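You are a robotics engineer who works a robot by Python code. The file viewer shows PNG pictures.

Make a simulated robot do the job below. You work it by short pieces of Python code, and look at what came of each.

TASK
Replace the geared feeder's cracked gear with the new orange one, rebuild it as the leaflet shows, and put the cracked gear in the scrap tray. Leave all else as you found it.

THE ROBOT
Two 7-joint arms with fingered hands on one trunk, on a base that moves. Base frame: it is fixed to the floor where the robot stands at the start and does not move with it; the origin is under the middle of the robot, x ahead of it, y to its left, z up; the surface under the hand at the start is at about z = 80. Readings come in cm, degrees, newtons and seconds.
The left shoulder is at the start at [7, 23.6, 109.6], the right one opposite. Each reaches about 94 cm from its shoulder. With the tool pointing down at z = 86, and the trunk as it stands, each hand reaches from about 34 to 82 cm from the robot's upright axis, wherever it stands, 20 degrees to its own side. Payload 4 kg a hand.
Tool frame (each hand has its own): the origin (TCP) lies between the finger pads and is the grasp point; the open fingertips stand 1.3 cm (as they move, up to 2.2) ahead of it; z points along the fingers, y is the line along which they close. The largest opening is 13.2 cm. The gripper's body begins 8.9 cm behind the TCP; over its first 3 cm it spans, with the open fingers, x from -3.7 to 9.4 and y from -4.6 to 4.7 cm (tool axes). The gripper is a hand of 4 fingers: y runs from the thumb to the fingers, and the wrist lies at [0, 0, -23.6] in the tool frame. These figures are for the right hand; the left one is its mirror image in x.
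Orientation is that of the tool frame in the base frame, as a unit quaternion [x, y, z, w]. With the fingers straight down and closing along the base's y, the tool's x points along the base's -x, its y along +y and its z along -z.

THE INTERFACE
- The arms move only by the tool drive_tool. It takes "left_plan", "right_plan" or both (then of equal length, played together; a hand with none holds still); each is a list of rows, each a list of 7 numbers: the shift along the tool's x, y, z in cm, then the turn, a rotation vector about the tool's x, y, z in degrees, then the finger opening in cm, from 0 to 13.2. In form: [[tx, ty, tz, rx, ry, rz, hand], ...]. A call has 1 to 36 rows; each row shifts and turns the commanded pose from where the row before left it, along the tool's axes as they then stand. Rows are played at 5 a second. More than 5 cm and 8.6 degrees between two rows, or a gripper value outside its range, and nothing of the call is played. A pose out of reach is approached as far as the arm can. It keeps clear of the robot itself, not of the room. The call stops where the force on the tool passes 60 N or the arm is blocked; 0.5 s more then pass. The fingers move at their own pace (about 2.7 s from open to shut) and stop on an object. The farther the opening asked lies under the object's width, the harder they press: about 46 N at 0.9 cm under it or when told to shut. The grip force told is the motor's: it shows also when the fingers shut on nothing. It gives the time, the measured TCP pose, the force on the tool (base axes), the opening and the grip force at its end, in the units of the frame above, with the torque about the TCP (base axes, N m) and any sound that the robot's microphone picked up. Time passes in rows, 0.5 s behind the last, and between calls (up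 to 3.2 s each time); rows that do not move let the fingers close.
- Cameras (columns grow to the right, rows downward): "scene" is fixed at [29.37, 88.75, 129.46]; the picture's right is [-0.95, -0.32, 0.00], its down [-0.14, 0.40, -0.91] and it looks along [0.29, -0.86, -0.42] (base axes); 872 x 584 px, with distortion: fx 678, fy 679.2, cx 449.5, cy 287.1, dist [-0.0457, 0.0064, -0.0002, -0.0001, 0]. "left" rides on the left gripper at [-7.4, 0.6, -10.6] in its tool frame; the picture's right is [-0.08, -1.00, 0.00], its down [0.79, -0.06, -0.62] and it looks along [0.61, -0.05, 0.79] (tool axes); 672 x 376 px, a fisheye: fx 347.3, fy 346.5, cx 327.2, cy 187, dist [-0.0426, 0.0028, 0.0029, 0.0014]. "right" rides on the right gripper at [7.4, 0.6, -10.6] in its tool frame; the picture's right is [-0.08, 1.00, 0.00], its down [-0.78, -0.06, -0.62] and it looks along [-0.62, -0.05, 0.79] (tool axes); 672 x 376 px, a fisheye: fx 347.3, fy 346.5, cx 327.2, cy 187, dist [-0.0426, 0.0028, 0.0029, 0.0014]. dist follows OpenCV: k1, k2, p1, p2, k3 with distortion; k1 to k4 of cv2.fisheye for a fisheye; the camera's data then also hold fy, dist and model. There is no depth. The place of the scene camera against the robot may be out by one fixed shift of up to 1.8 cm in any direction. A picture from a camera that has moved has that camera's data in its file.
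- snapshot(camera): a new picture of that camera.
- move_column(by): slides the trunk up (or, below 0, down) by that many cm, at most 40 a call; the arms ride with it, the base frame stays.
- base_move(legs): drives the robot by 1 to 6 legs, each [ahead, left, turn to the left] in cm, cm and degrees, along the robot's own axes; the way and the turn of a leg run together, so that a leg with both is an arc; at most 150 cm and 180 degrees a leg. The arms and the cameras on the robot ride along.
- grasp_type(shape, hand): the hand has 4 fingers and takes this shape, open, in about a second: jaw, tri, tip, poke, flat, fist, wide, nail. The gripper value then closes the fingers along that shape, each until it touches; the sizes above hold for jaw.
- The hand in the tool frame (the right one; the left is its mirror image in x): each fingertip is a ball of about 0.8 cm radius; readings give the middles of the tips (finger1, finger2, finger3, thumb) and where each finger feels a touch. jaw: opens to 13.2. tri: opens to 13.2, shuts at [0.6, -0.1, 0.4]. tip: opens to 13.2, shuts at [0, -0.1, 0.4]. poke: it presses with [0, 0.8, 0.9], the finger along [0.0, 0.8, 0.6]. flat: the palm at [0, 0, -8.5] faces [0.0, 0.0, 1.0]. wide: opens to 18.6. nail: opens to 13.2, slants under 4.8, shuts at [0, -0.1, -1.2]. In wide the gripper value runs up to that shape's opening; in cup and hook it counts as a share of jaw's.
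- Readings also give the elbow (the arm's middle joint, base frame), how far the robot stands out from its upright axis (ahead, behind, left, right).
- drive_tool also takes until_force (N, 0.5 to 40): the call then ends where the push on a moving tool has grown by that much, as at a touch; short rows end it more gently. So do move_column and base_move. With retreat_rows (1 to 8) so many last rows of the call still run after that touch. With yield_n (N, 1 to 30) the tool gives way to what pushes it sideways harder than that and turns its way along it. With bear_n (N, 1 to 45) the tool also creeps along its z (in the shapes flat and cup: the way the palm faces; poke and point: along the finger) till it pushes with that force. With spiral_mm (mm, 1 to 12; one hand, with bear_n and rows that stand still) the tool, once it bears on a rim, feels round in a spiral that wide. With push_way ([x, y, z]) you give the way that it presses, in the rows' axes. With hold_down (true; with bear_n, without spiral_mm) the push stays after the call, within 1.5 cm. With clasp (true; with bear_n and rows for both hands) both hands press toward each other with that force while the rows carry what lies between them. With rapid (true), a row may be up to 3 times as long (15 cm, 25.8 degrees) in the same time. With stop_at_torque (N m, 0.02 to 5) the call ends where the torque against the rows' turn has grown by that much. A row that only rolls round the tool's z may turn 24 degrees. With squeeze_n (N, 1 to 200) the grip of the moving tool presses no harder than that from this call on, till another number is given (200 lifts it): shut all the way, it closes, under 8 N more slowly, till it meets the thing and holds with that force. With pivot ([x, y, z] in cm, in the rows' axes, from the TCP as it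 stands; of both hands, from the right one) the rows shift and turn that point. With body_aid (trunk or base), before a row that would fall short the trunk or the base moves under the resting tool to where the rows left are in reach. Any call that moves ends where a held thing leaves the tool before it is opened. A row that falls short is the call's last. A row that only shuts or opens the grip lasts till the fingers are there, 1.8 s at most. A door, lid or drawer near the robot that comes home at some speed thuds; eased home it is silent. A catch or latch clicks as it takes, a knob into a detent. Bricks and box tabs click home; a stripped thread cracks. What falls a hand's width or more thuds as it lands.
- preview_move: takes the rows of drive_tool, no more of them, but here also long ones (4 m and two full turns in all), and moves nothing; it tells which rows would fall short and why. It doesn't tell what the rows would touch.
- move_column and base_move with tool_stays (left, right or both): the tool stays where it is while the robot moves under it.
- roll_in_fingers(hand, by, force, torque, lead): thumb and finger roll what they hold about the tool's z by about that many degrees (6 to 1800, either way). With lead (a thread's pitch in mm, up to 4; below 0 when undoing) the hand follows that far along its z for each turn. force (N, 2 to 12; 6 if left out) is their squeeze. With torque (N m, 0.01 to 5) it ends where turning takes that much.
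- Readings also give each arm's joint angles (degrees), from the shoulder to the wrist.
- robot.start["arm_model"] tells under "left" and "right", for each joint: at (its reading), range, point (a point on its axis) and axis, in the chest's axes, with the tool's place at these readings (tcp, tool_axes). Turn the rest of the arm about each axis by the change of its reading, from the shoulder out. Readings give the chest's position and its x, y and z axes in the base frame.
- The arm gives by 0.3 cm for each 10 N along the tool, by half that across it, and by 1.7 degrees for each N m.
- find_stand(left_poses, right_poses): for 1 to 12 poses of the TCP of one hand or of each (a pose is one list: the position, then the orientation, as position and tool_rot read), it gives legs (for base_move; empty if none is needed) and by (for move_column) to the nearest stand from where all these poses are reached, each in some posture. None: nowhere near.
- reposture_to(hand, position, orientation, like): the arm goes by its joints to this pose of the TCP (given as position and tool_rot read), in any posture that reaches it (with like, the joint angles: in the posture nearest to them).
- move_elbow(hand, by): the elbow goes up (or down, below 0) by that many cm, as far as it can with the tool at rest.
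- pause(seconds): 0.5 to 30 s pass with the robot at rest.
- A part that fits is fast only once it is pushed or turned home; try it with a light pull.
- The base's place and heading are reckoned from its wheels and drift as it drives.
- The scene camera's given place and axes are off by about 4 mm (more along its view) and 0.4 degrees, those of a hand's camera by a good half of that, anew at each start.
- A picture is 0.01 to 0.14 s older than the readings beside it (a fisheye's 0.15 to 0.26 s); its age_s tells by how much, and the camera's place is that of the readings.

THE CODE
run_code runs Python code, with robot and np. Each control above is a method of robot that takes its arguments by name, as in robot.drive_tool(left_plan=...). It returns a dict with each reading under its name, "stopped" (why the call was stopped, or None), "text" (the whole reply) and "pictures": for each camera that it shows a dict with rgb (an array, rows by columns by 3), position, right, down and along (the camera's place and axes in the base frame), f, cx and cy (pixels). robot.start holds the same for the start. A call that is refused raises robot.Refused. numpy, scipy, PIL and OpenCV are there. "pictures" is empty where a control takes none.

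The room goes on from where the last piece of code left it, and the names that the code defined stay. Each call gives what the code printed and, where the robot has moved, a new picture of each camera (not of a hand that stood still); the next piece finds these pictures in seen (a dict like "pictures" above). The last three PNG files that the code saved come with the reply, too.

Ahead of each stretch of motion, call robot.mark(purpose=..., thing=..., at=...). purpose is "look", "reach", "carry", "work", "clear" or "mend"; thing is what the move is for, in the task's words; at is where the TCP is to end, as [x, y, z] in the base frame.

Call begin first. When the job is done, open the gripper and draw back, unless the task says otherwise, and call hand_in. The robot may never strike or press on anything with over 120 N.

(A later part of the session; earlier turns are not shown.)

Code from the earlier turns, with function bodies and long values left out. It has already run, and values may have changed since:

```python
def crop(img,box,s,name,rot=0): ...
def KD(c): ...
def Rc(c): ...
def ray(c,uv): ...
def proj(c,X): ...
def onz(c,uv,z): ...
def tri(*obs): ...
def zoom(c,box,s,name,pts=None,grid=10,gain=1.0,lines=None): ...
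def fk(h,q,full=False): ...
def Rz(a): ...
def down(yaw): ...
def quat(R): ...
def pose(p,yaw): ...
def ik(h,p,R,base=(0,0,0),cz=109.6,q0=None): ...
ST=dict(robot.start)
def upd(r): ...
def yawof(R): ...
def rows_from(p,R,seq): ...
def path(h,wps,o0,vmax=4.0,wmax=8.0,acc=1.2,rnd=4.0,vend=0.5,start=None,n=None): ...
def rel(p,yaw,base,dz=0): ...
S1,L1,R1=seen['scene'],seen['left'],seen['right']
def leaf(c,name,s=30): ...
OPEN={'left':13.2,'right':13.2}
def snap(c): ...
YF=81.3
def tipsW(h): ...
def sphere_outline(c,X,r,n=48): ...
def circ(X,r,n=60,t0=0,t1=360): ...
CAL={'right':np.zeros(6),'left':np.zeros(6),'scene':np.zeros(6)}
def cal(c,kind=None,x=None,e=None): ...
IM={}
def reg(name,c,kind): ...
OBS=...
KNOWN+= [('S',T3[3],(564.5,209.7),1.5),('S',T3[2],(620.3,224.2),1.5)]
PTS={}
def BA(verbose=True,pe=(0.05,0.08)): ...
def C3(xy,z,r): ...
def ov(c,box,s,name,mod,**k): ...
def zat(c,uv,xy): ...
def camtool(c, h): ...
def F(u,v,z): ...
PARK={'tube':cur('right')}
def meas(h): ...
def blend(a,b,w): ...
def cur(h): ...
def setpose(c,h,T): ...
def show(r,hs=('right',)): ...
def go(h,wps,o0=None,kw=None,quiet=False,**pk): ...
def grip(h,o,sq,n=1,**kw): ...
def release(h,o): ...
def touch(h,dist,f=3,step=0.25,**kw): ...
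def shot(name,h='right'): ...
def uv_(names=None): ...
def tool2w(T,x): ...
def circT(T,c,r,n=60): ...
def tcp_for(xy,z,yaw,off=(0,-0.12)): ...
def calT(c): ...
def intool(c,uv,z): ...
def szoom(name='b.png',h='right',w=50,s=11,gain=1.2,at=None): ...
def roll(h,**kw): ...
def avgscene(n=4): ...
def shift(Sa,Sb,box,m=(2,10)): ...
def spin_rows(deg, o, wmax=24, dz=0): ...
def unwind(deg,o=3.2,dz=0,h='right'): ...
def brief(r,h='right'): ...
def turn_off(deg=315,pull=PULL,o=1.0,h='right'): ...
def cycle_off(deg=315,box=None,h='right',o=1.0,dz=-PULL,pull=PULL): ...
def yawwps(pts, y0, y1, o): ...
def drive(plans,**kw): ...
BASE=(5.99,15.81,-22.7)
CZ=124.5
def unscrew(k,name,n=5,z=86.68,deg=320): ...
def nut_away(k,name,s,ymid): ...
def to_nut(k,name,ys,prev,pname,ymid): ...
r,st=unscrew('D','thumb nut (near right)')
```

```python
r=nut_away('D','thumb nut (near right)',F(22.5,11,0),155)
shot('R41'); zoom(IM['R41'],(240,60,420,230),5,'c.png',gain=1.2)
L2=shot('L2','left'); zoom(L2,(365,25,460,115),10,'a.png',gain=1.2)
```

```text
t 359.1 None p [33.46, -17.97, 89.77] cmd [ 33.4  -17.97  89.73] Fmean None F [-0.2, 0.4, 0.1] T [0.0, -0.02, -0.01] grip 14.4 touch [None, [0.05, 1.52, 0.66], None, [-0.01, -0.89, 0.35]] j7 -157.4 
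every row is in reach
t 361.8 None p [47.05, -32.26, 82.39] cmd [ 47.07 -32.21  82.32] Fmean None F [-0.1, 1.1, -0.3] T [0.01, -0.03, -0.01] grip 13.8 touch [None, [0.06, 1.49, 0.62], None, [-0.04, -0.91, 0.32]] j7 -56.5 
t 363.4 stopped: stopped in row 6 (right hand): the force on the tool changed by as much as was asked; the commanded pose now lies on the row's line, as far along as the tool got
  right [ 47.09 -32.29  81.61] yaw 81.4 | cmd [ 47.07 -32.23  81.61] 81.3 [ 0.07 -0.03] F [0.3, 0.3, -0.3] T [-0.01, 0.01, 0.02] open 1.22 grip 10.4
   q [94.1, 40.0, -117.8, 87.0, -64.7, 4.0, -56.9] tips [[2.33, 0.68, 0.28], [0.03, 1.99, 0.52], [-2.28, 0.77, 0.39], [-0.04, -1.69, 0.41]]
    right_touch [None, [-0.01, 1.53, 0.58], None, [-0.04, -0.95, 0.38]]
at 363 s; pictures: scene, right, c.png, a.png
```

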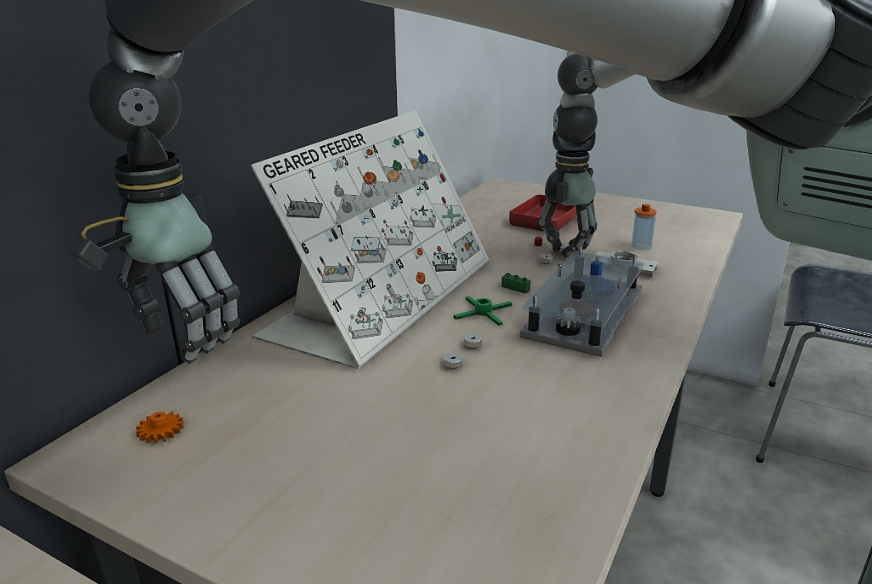

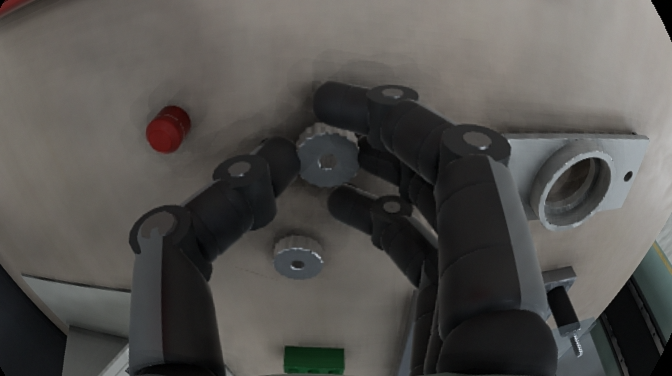

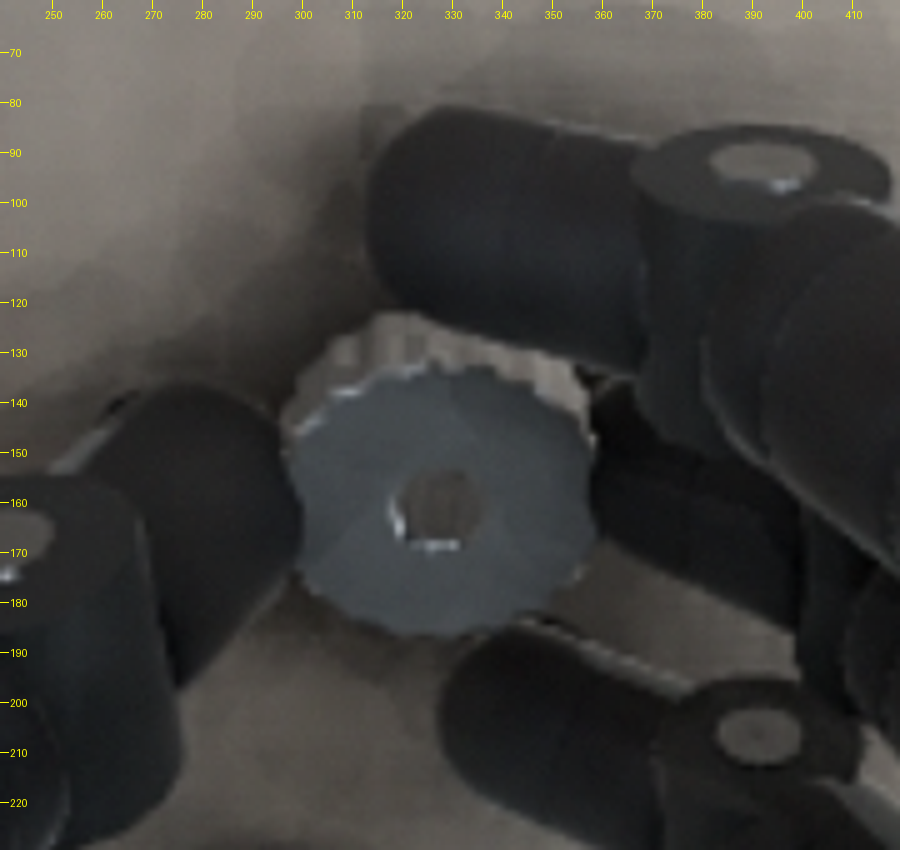

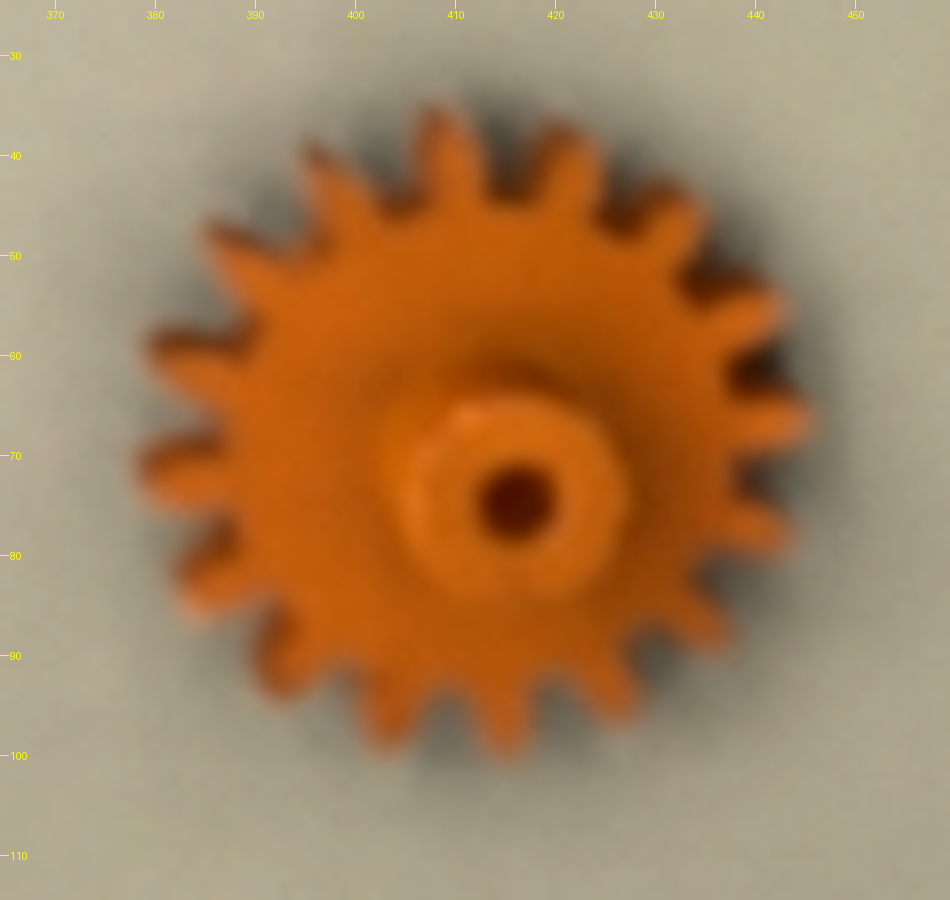

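```python
X,e=tri((cal(L2),(416.2,74.7)),(cal(S1),(157.3,415.2))); print(X,e, onz(cal(L2),(416.2,74.7),81.95))
GN=onz(cal(L2),(416.2,74.7),81.95)
p,R=cur('left')
for yaw in (81,60):
    rows=path('left',[((GN[0],GN[1],86),down(yaw),3.2),((GN[0],GN[1],82.2),down(yaw),3.2)],6,rnd=3)
    print(yaw,robot.preview_move(left_plan=rows)['text'].split('\n')[0])
rows=rows_from(p,R,[(F(-30,5,90),down(81),3),(F(-18,0,82.3),down(81),3),(F(-18,0,93),down(81),3),(F(-0.8,0,92),down(81.3),13),(F(-0.8,0,85.3),down(81.3),13),(F(-0.8,0,91),down(81.3),13),(F(-42,0,91),down(81.3),13)])
print(robot.preview_move(left_plan=rows)['text'].split('\n')[0])
for pp in (F(-18,0,82.3),F(-0.8,0,85.3),F(-42,0,91),(GN[0],GN[1],82.2)):
    q,e,mg=ik('left',pp,down(81.3),BASE,CZ,q0=ST['left_joint angles']); print(pp,np.round(q),round(e,2),round(mg))
```

```text
[82.27 38.37 82.4 ] [array([ 1.4, -1.8]), array([ 1.4, -0.6])] [82.28 38.07 81.95]
81 every row is in reach
60 every row is in reach
left hand would fall short: row 7 (row 7: joint 4, 5 at its end (1 is at the shoulder); short by 9.9 cm and 0.0 degrees; the last pose is in reach with the trunk moved by 5.0 cm; with body_aid the robot looks for a place from which the rows are in reach)
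[42.32  9.49 82.3 ] [  96.   20. -120.  123.  -63.  -10.   24.] 0.0 21
[39.72 -7.51 85.3 ] [  99.   -6. -115.   98.  -64.    6.   28.] 0.0 17
[45.95 33.22 91.  ] [  98.   76. -106.  144.  -84.   -4.   -9.] 0.83 0
(np.float64(82.27916468759184), np.float64(38.069019000037606), 82.2) [  88.   41. -117.   44.  -68.   19.  -69.] 0.0 16
at 363 s; pictures: scene
```

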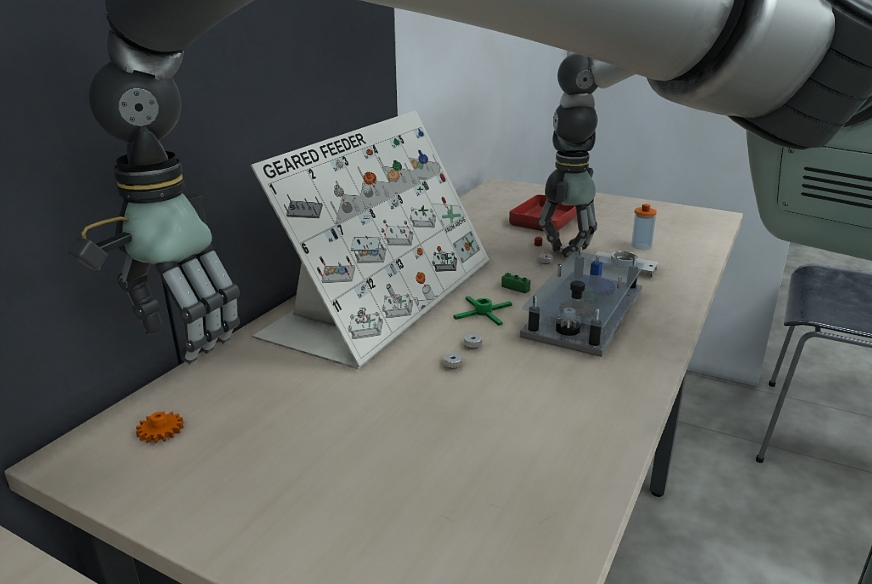

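```python
PARK['D']=cur('right')
robot.mark(purpose='clear',thing='thumb nut (near right)',at=list(PARK['D'][0]))
r=drive({'right':[[0,0,0,0,0,0,3.4]]}); brief(r); shot('RDp'); zoom(IM['RDp'],(240,60,420,230),4,'b.png',gain=1.2)
robot.mark(purpose='reach',thing='new orange gear',at=[GN[0],GN[1],82.3])
r=upd(robot.grasp_type(shape='tip',hand='left')); OPEN['left']=13.2
g=tcp_for(GN,85.0,YF)
lw=[(g+[-0.5,0,3.5],down(YF),4),(g,down(YF),2.8)]
lrows=path('left',lw,13.2,rnd=3,n=11); p,_=cur('right')
rrows=path('right',[((p[0],p[1],88),down(YF),3.4),(F(22,5,94),down(YF),5)],3.4,n=len(lrows))
r=drive({'left':lrows,'right':rrows}); show(r,('left','right'))
r=upd(robot.pause(seconds=0.6)); print(ST['left_fingertips'])
c=shot('L3','left'); tp=tipsW('left')
cc=calT(c); zoom(c,(240,50,420,220),6,'a.png',gain=1.3,lines=[proj(cc,m) for m in [C3(GN,82.0,0.9),C3(GN,80.78,2.7)]]+[sphere_outline(cc,x,0.8) for x in tp[[1,3]]])
szoom('c.png',h='left',w=60,s=8);
```

```text
t 365.1 None p [47.08, -32.29, 81.61] cmd [ 47.07 -32.23  81.61] Fmean [0.09, 0.0, -0.06] F [-0.5, 0.0, 0.0] T [0.01, 0.01, 0.01] grip 0.0 touch None j7 -56.9 
t 369.3 stopped: None
  left [82.3  38.24 84.92] yaw 81.1 | cmd [82.2  38.13 84.98] 81.2 [ 0.04 -0.  ] F [-0.7, -0.3, 0.7] T [-0.02, 0.02, 0.03] open 2.77 grip 0.1
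   q [96.7, 43.4, -127.3, 52.4, -65.6, 23.0, -63.5] tips [[-2.3, 10.24, -1.11], [-0.06, 2.25, 0.51], [2.28, 10.31, -1.29], [0.01, -2.44, 0.42]]
  right [ 41.17 -30.83  93.89] yaw 81.2 | cmd [ 41.21 -30.81  93.98] 81.3 [-0.01 -0.01] F [0.0, 0.2, 0.2] T [0.01, 0.01, -0.02] open 4.84 grip 0.0
   q [113.2, 49.6, -119.5, 108.2, -74.5, 10.3, -48.0] tips [[2.15, 3.26, 0.53], [0.02, 3.21, 0.64], [-2.36, 3.32, 0.53], [0.04, -3.44, 0.42]]
[[-2.3, 10.24, -1.11], [-0.06, 2.25, 0.51], [2.28, 10.31, -1.29], [0.01, -2.44, 0.42]]
at 370 s; pictures: scene, right, left, b.png, a.png, c.png
```

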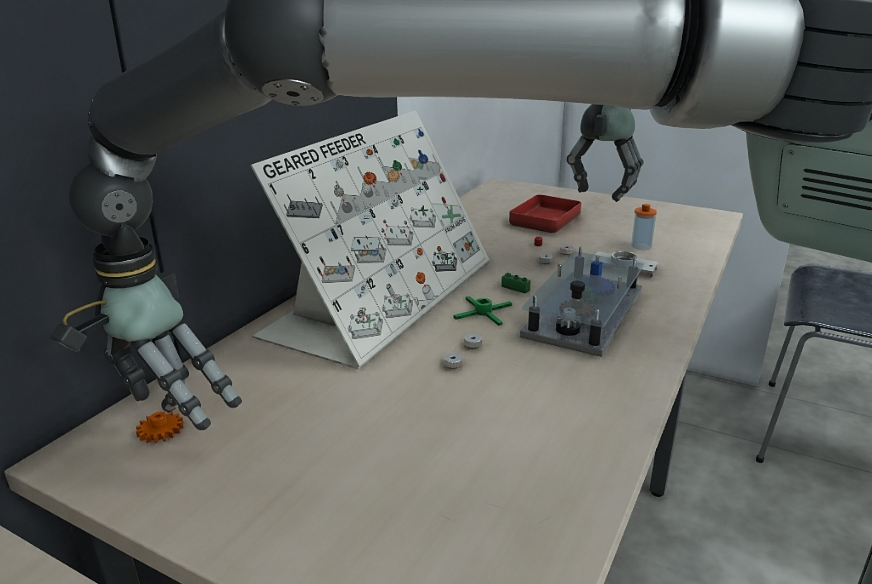

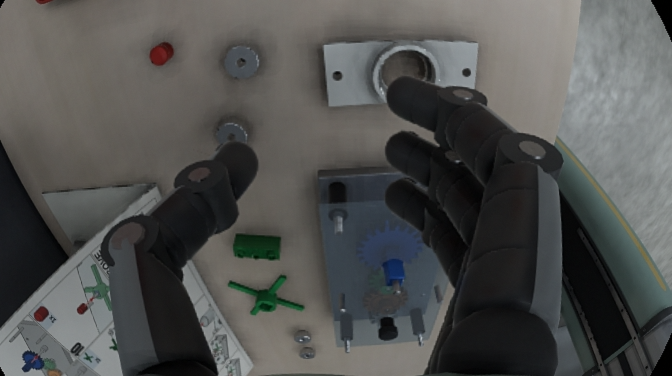

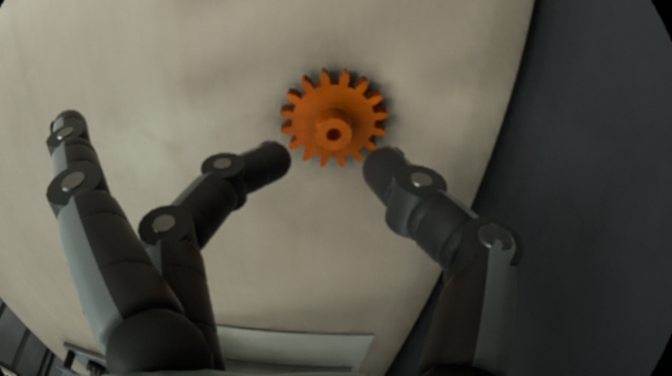

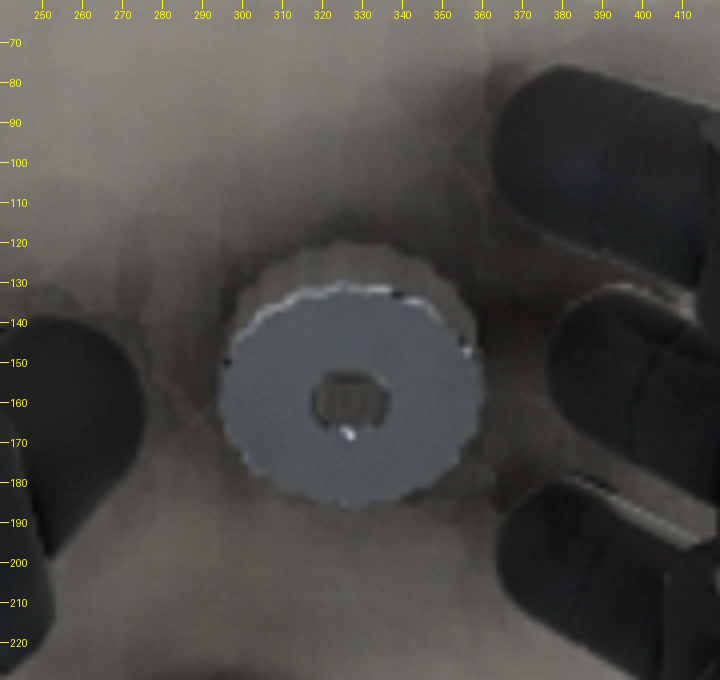

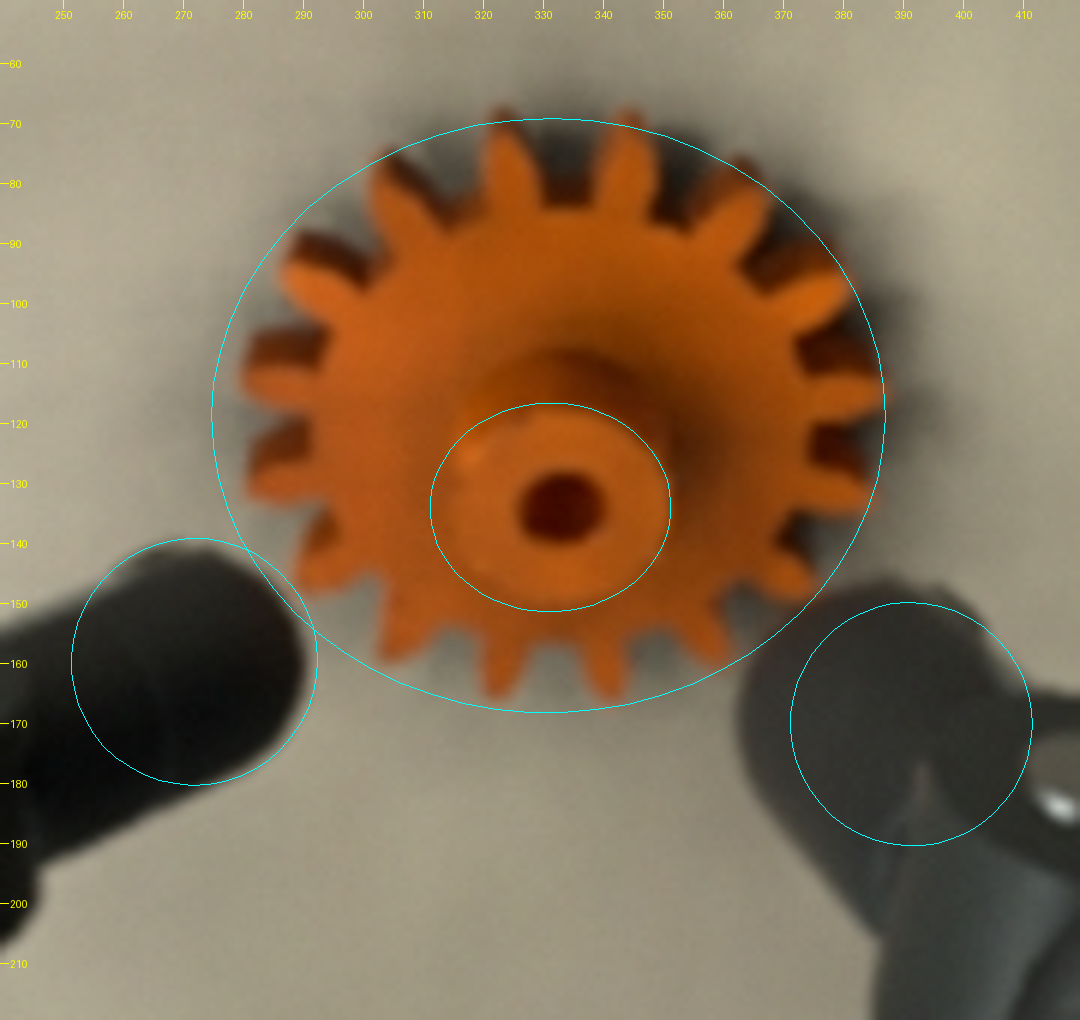

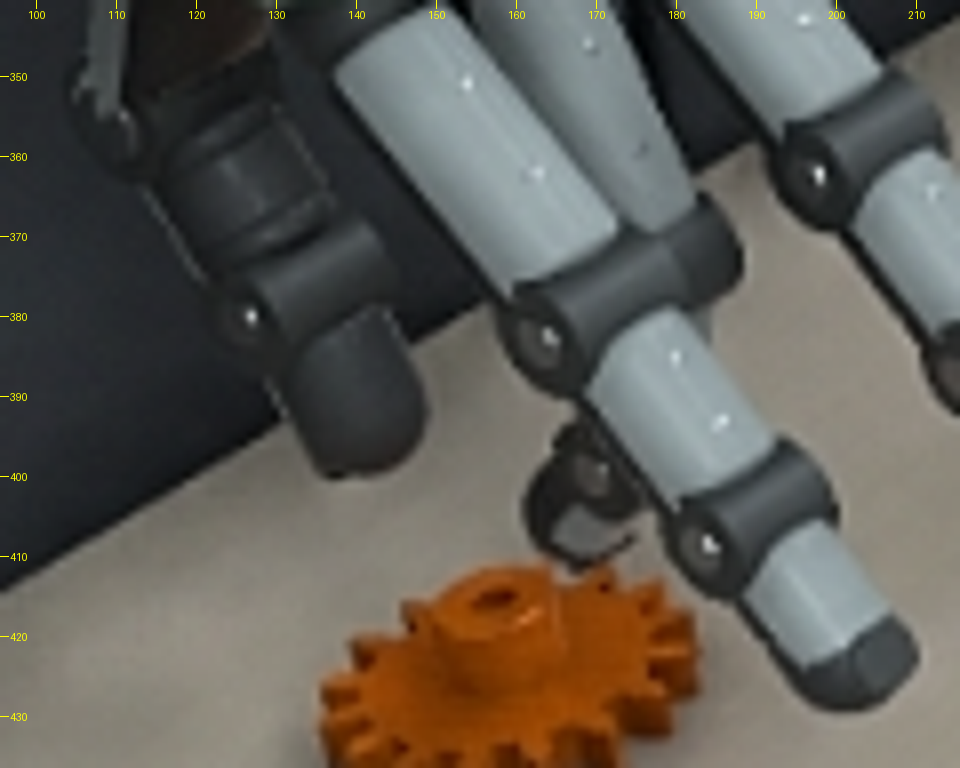

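```python
KNOWN+=[('L3',tp[1],(271-3,160.5-1.2),2.0),('L3',tp[3],(383+2.4,167+0.4),2.0)]
OBS['gn']={'L2':(416.2,74.7),'L3':(333,134),'S':(157.3,415.2)}
BA(False,pe=(0.07,0.12)); print(CAL,PTS['gn'])
d=intool(IM['L3'],(333,134),82.0); print(d)
p,R=cur('left'); g=p+R@np.array([d[0],d[1]+0.12,0]); g[2]=82.9
r=go('left',[(g,down(YF),2.5)],kw=dict(until_force=3))
if r['stopped'] is None: r=touch('left',1.0,1.8,0.15)
c=shot('L4','left'); zoom(c,(240,70,420,230),6,'a.png',gain=1.3); szoom('c.png',h='left',w=45,s=11);
```

```text
{'right': array([ 0.18,  0.24,  0.09, -0.06,  0.04, -0.22]), 'left': array([ 0.08, -0.03, -0.14,  0.08, -0.07, -0.06]), 'scene': array([ 0.26,  0.47,  0.38,  0.03, -0.03,  0.01])} [82.51 38.04 82.01]
[ 0.08 -0.3   2.98]
t 371.2 stopped: None
  left [82.26 38.04 82.99] yaw 81.5 | cmd [82.34 38.02 82.92] 81.3 [0.02 0.01] F [0.7, -0.4, 0.0] T [0.0, 0.02, -0.02] open 2.56 grip 0.0
   q [93.9, 42.3, -127.0, 50.3, -63.8, 23.3, -63.1] tips [[-2.3, 10.24, -1.11], [-0.02, 1.96, 0.44], [2.28, 10.31, -1.29], [0.0, -2.29, 0.35]]
t 373.1 stopped: stopped in row 7 (left hand): the force on the tool changed by as much as was asked; the commanded pose now lies on the row's line, as far along as the tool got
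  left [82.37 38.1  82.23] yaw 81.5 | cmd [82.35 38.03 82.23] 81.4 [0.03 0.02] F [-0.5, 0.3, 0.2] T [0.01, -0.06, 0.02] open 2.48 grip 0.0
   q [92.9, 41.7, -127.0, 49.0, -63.1, 23.7, -63.2] tips [[-2.3, 10.24, -1.11], [-0.02, 1.96, 0.44], [2.28, 10.31, -1.29], [0.04, -2.17, 0.38]]
    left_touch [None, None, None, [-0.04, -2.56, 1.53]]
at 373 s; pictures: scene, left, a.png, c.png
```

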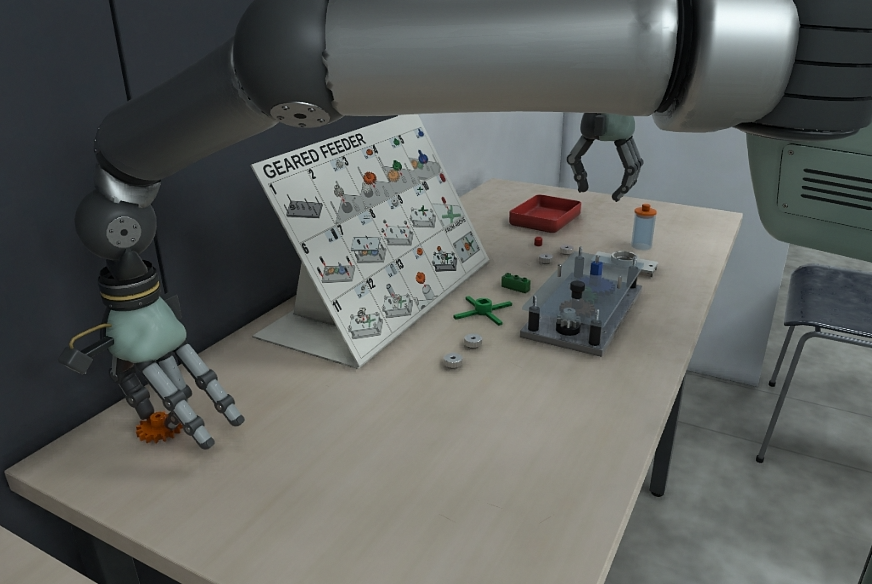

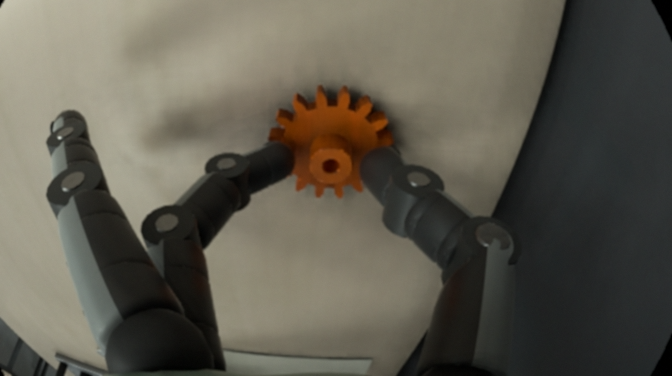

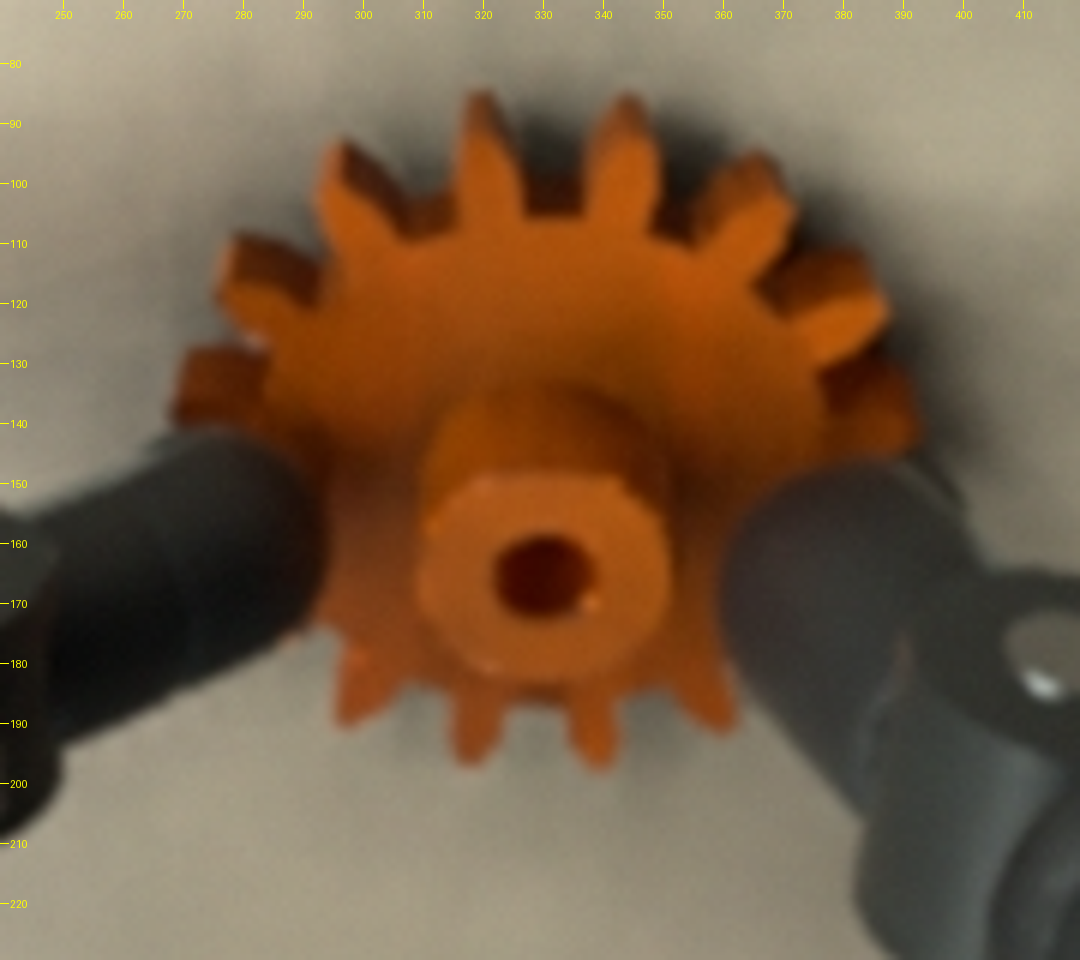

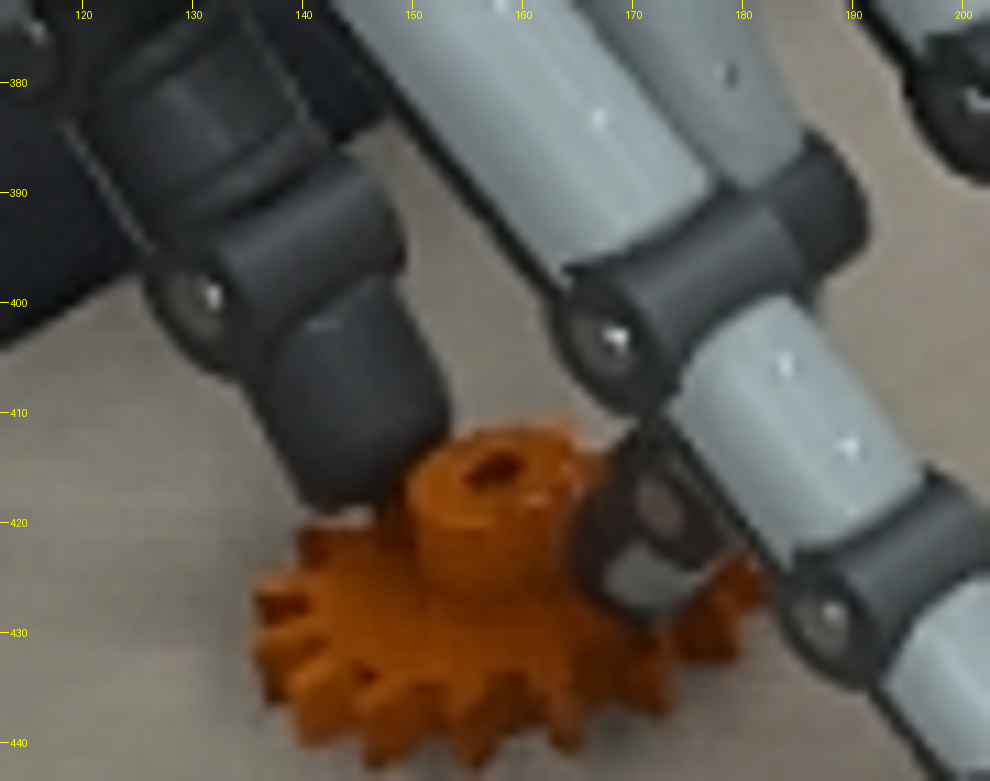

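```python
r=drive({'left':[[0,0,-0.04,0,0,0,0.4]]+[[0,0,0,0,0,0,0.4]]*5},squeeze_n=10); show(r,('left',))
c=shot('L5','left'); zoom(c,(240,70,420,230),5,'b.png',gain=1.3)
if ST['left_finger_force']>4:
    robot.mark(purpose='carry',thing='new orange gear',at=list(cur('left')[0]+[0,0,3]))
    r=drive({'left':[[0,0,-0.3,0,0,0,0.4]]*2+[[0,0,-0.6,0,0,0,0.4]]*4}); show(r,('left',))
c=shot('L6','left'); zoom(c,(240,70,420,230),5,'a.png',gain=1.3); szoom('c.png',h='left',w=45,s=11);
```

```text
t 375.3 stopped: None
  left [82.35 38.15 82.21] yaw 81.6 | cmd [82.35 38.05 82.26] 81.4 [0.04 0.03] F [0.0, 0.4, 0.0] T [0.0, -0.03, 0.01] open 1.4 grip 9.9
   q [92.8, 41.7, -127.0, 49.0, -63.1, 23.7, -63.2] tips [[-2.35, 7.91, 0.41], [0.03, 1.34, 0.46], [2.39, 7.94, 0.41], [0.02, -1.48, 0.25]]
    left_mean force [0.12, -0.17, -0.09]
    left_touch [None, [-0.05, 0.81, 0.49], None, [0.1, -0.9, 0.4]]
t 377.1 stopped: None
  left [82.51 38.15 85.26] yaw 81.6 | cmd [82.37 38.07 85.26] 81.4 [0.02 0.04] F [-0.4, 0.7, 0.0] T [0.03, -0.01, 0.0] open 1.4 grip 10.2
   q [96.7, 43.1, -126.8, 51.7, -66.4, 23.2, -63.7] tips [[-2.29, 7.85, 0.39], [0.03, 1.34, 0.46], [2.33, 7.77, 0.47], [0.02, -1.48, 0.25]]
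    left_touch [None, [-0.14, 0.78, 0.57], None, [0.06, -0.86, 0.42]]
at 377 s; pictures: scene, left, b.png, a.png, c.png
```

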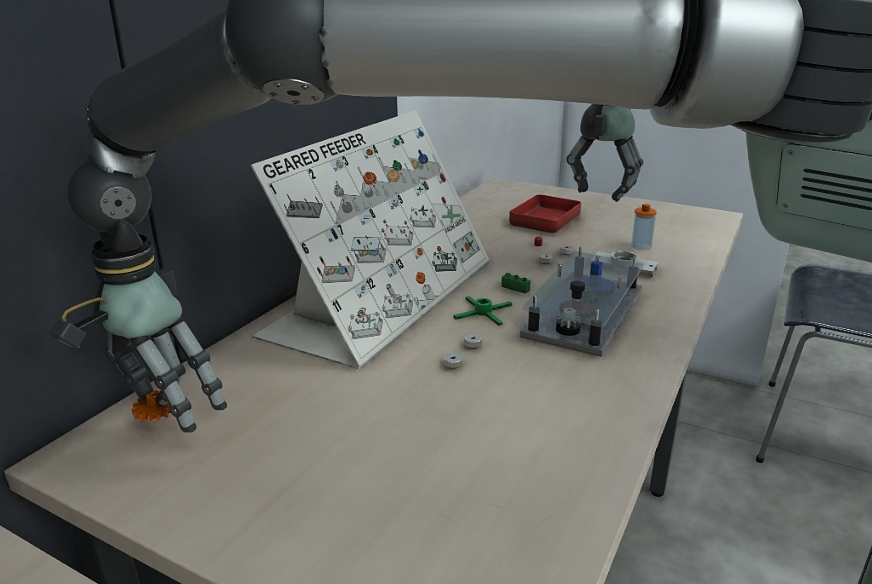

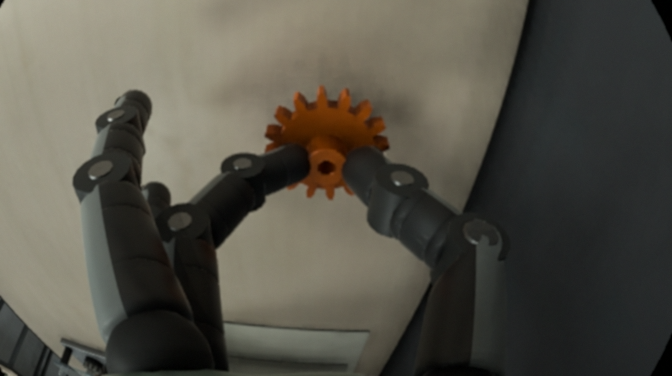

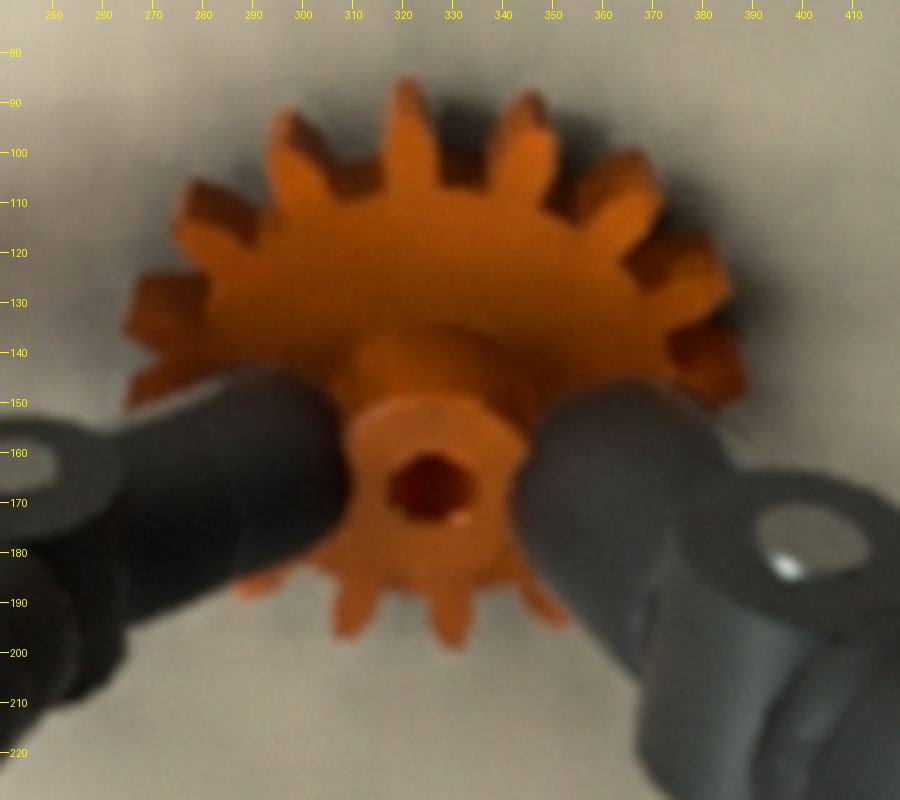

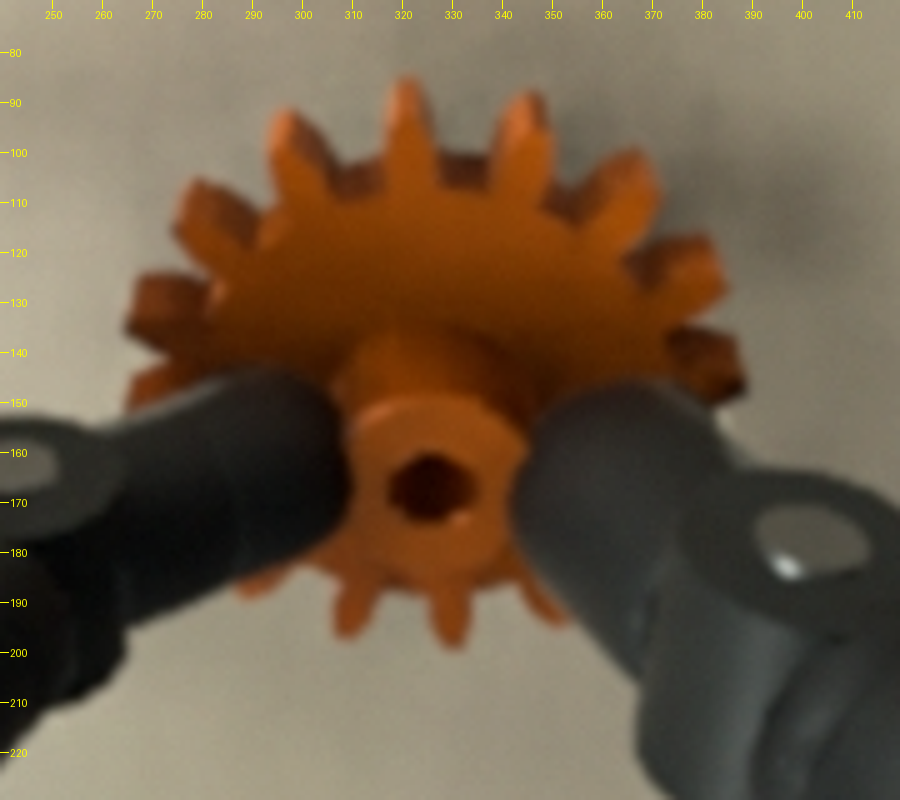

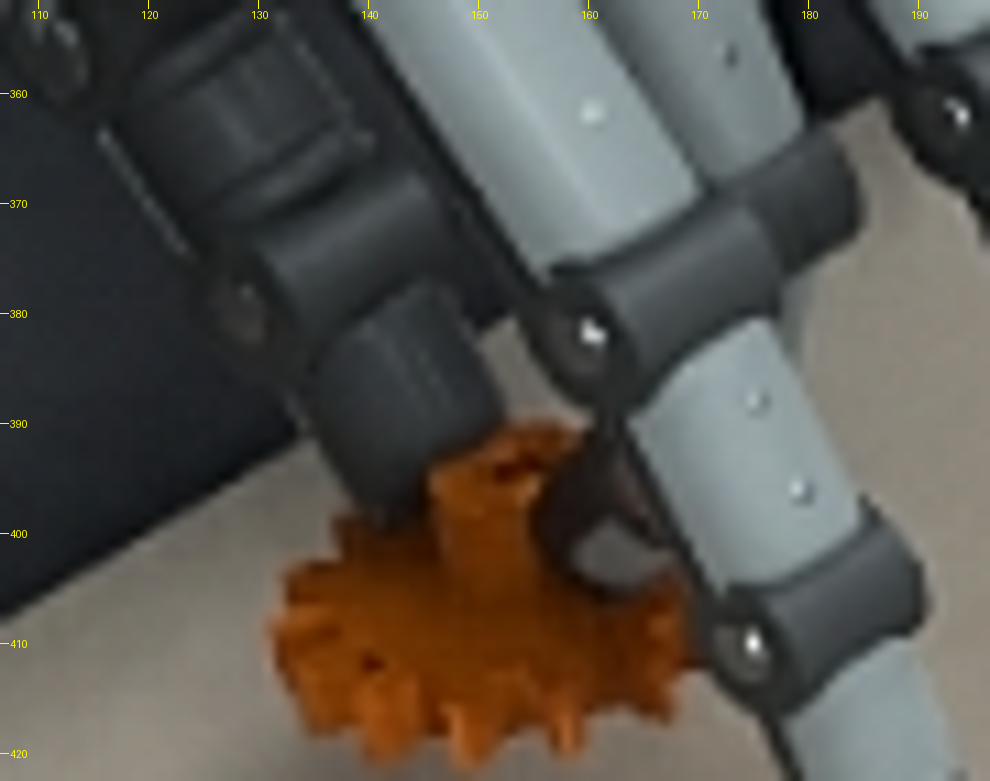

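```python
s=F(-18.5,0.5,0)
robot.mark(purpose='carry',thing='new orange gear',at=list(s+[0,0,82.3]))
rows=path('left',[((76,37,89),down(YF),0.4),((58,28,89),down(YF),0.4),(s+[0,0,87.5],down(YF),0.4),(s+[0,0,83.0],down(YF),0.4)],0.4,rnd=6,vmax=3.5,acc=0.9)
t=robot.preview_move(left_plan=rows)['text'].split('\n')[0]; print(t)
if t.startswith('every'):
    r=drive({'left':rows}); show(r,('left',)); shot('L7','left')
    if r['stopped'] is None: r=touch('left',1.2,1.8,0.15)
c=shot('L8','left'); zoom(c,(240,70,420,230),5,'a.png',gain=1.3); szoom('c.png',h='left',w=45,s=11);
```

```text
every row is in reach
t 381.8 stopped: None
  left [42.99 10.08 82.92] yaw 81.6 | cmd [42.91  9.94 82.99] 81.3 [0.02 0.04] F [0.3, 0.1, 0.6] T [-0.01, 0.02, -0.01] open 1.4 grip 10.1
   q [95.5, 23.5, -115.7, 125.6, -68.0, -9.4, 23.5] tips [[-2.29, 7.85, 0.39], [0.07, 1.43, 0.35], [2.33, 7.77, 0.47], [0.02, -1.48, 0.25]]
    left_touch [None, [-0.03, 0.81, 0.42], None, [0.11, -0.83, 0.36]]
t 383.6 stopped: stopped in row 7 (left hand): the force on the tool changed by as much as was asked; the commanded pose now lies on the row's line, as far along as the tool got
  left [43.07  9.88 82.27] yaw 81.6 | cmd [42.94  9.93 82.27] 81.4 [0.03 0.07] F [1.1, -0.6, -0.3] T [-0.02, -0.02, 0.0] open 1.41 grip 9.8
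   q [94.7, 23.3, -116.1, 124.8, -67.6, -10.1, 22.9] tips [[-2.29, 7.85, 0.39], [-0.01, 1.33, 0.5], [2.33, 7.77, 0.47], [0.02, -1.48, 0.25]]
    left_touch [None, [-0.12, 0.81, 0.44], None, [0.04, -0.93, 0.42]]
at 384 s; pictures: scene, left, a.png, c.png
```

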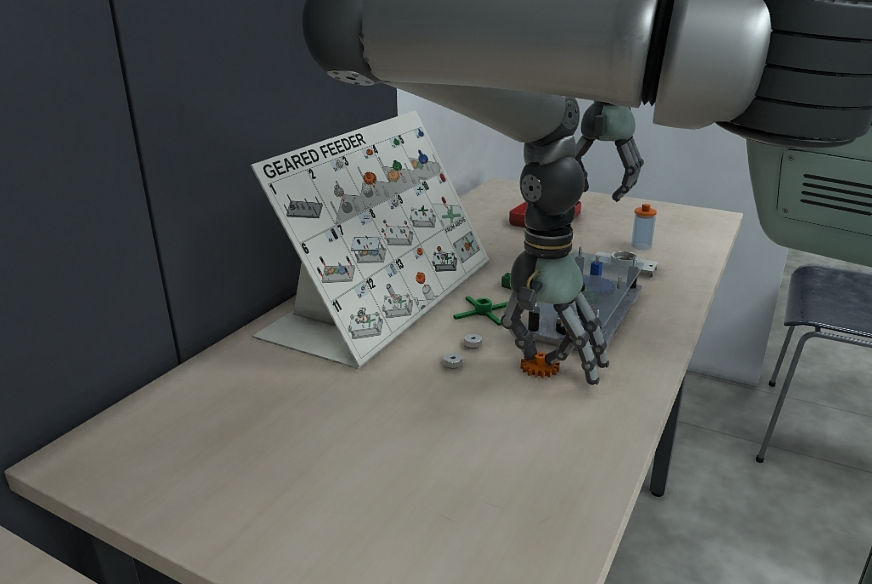

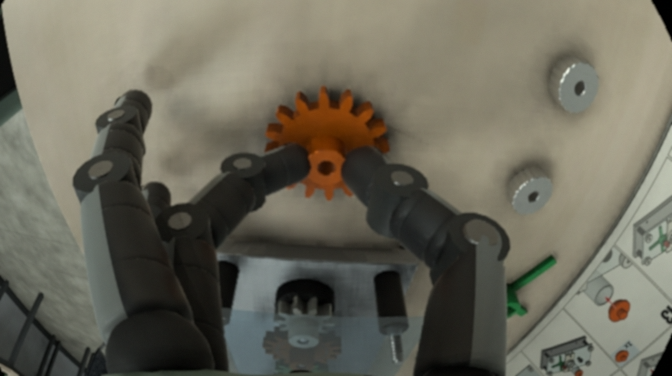

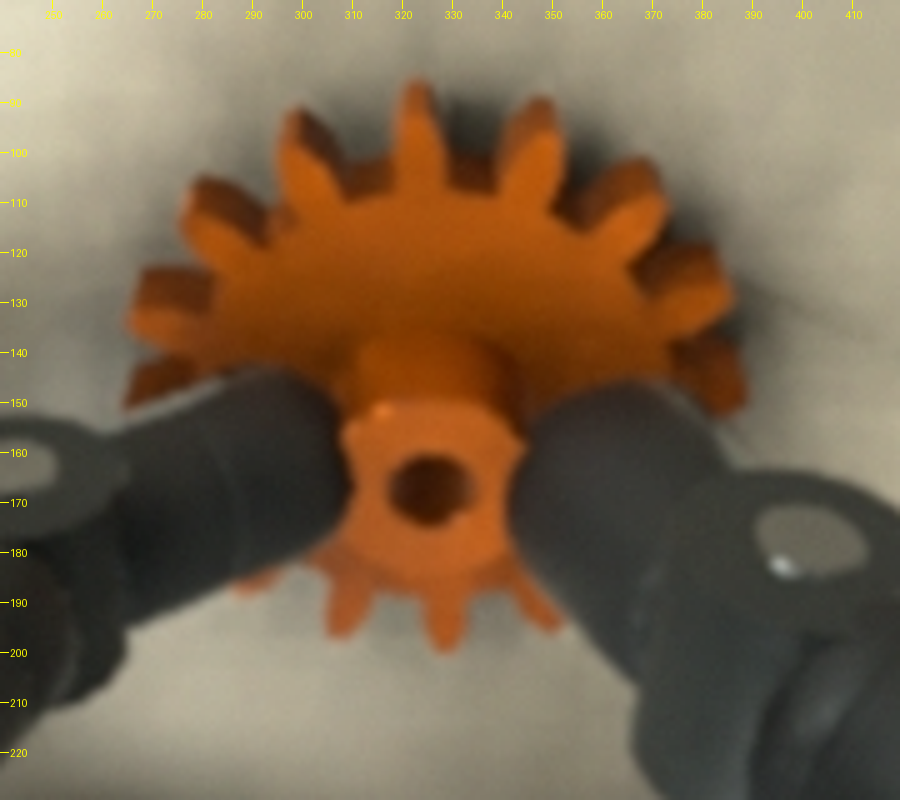

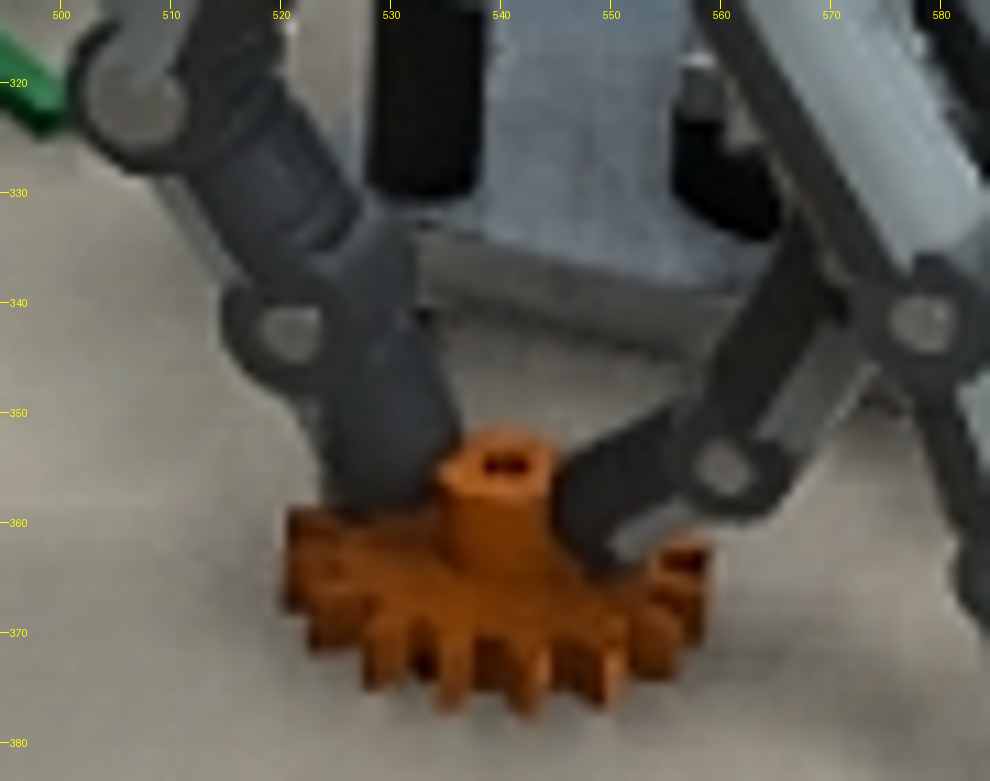

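```python
PARK['gear']=cur('left')
robot.mark(purpose='clear',thing='new orange gear',at=list(PARK['gear'][0]))
r=drive({'left':[[0,0,-0.05,0,0,0,2.8],[0,0,0,0,0,0,2.8]]}); brief(r,'left'); shot('L9','left')
p,_=cur('left')
robot.mark(purpose='reach',thing='cover plate',at=list(F(-0.8,0,85.3)))
r=go('left',[((p[0],p[1],91.5),down(YF),6),(F(-0.8,0,91.0),down(YF),13.2)],rnd=5)
r=upd(robot.grasp_type(shape='jaw',hand='left')); OPEN['left']=13.2; print(ST['left_fingertips'])
c=shot('L10','left'); zoom(c,(170,0,500,310),3.7,'a.png',gain=1.2)
zoom(IM['L9'],(240,70,420,230),4,'b.png',gain=1.3)
c=shot('R42'); zoom(c,(305,160,455,365),6,'c.png',gain=1.4)
```

```text
t 385.5 None p [43.06, 9.97, 82.3] cmd [42.96  9.94 82.31] Fmean None F [0.5, 0.3, -0.4] T [0.02, -0.04, 0.02] grip 0.1 touch None j7 23.1 
t 387.8 stopped: None
  left [39.69 -7.43 90.96] yaw 81.1 | cmd [39.72 -7.5  90.99] 81.3 [0.03 0.05] F [0.4, 0.5, -0.8] T [0.02, 0.02, 0.0] open 7.95 grip 0.0
   q [103.4, -2.9, -107.1, 102.6, -70.1, 9.0, 28.9] tips [[-2.33, 10.26, -1.15], [-0.04, 4.89, 0.51], [2.3, 10.11, -1.1], [0.03, -4.95, 0.44]]
[[-2.34, 7.42, 0.49], [-0.04, 7.39, 0.48], [2.33, 7.28, 0.59], [-0.02, -7.51, 0.42]]
at 389 s; pictures: scene, left, a.png, b.png, c.png
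```

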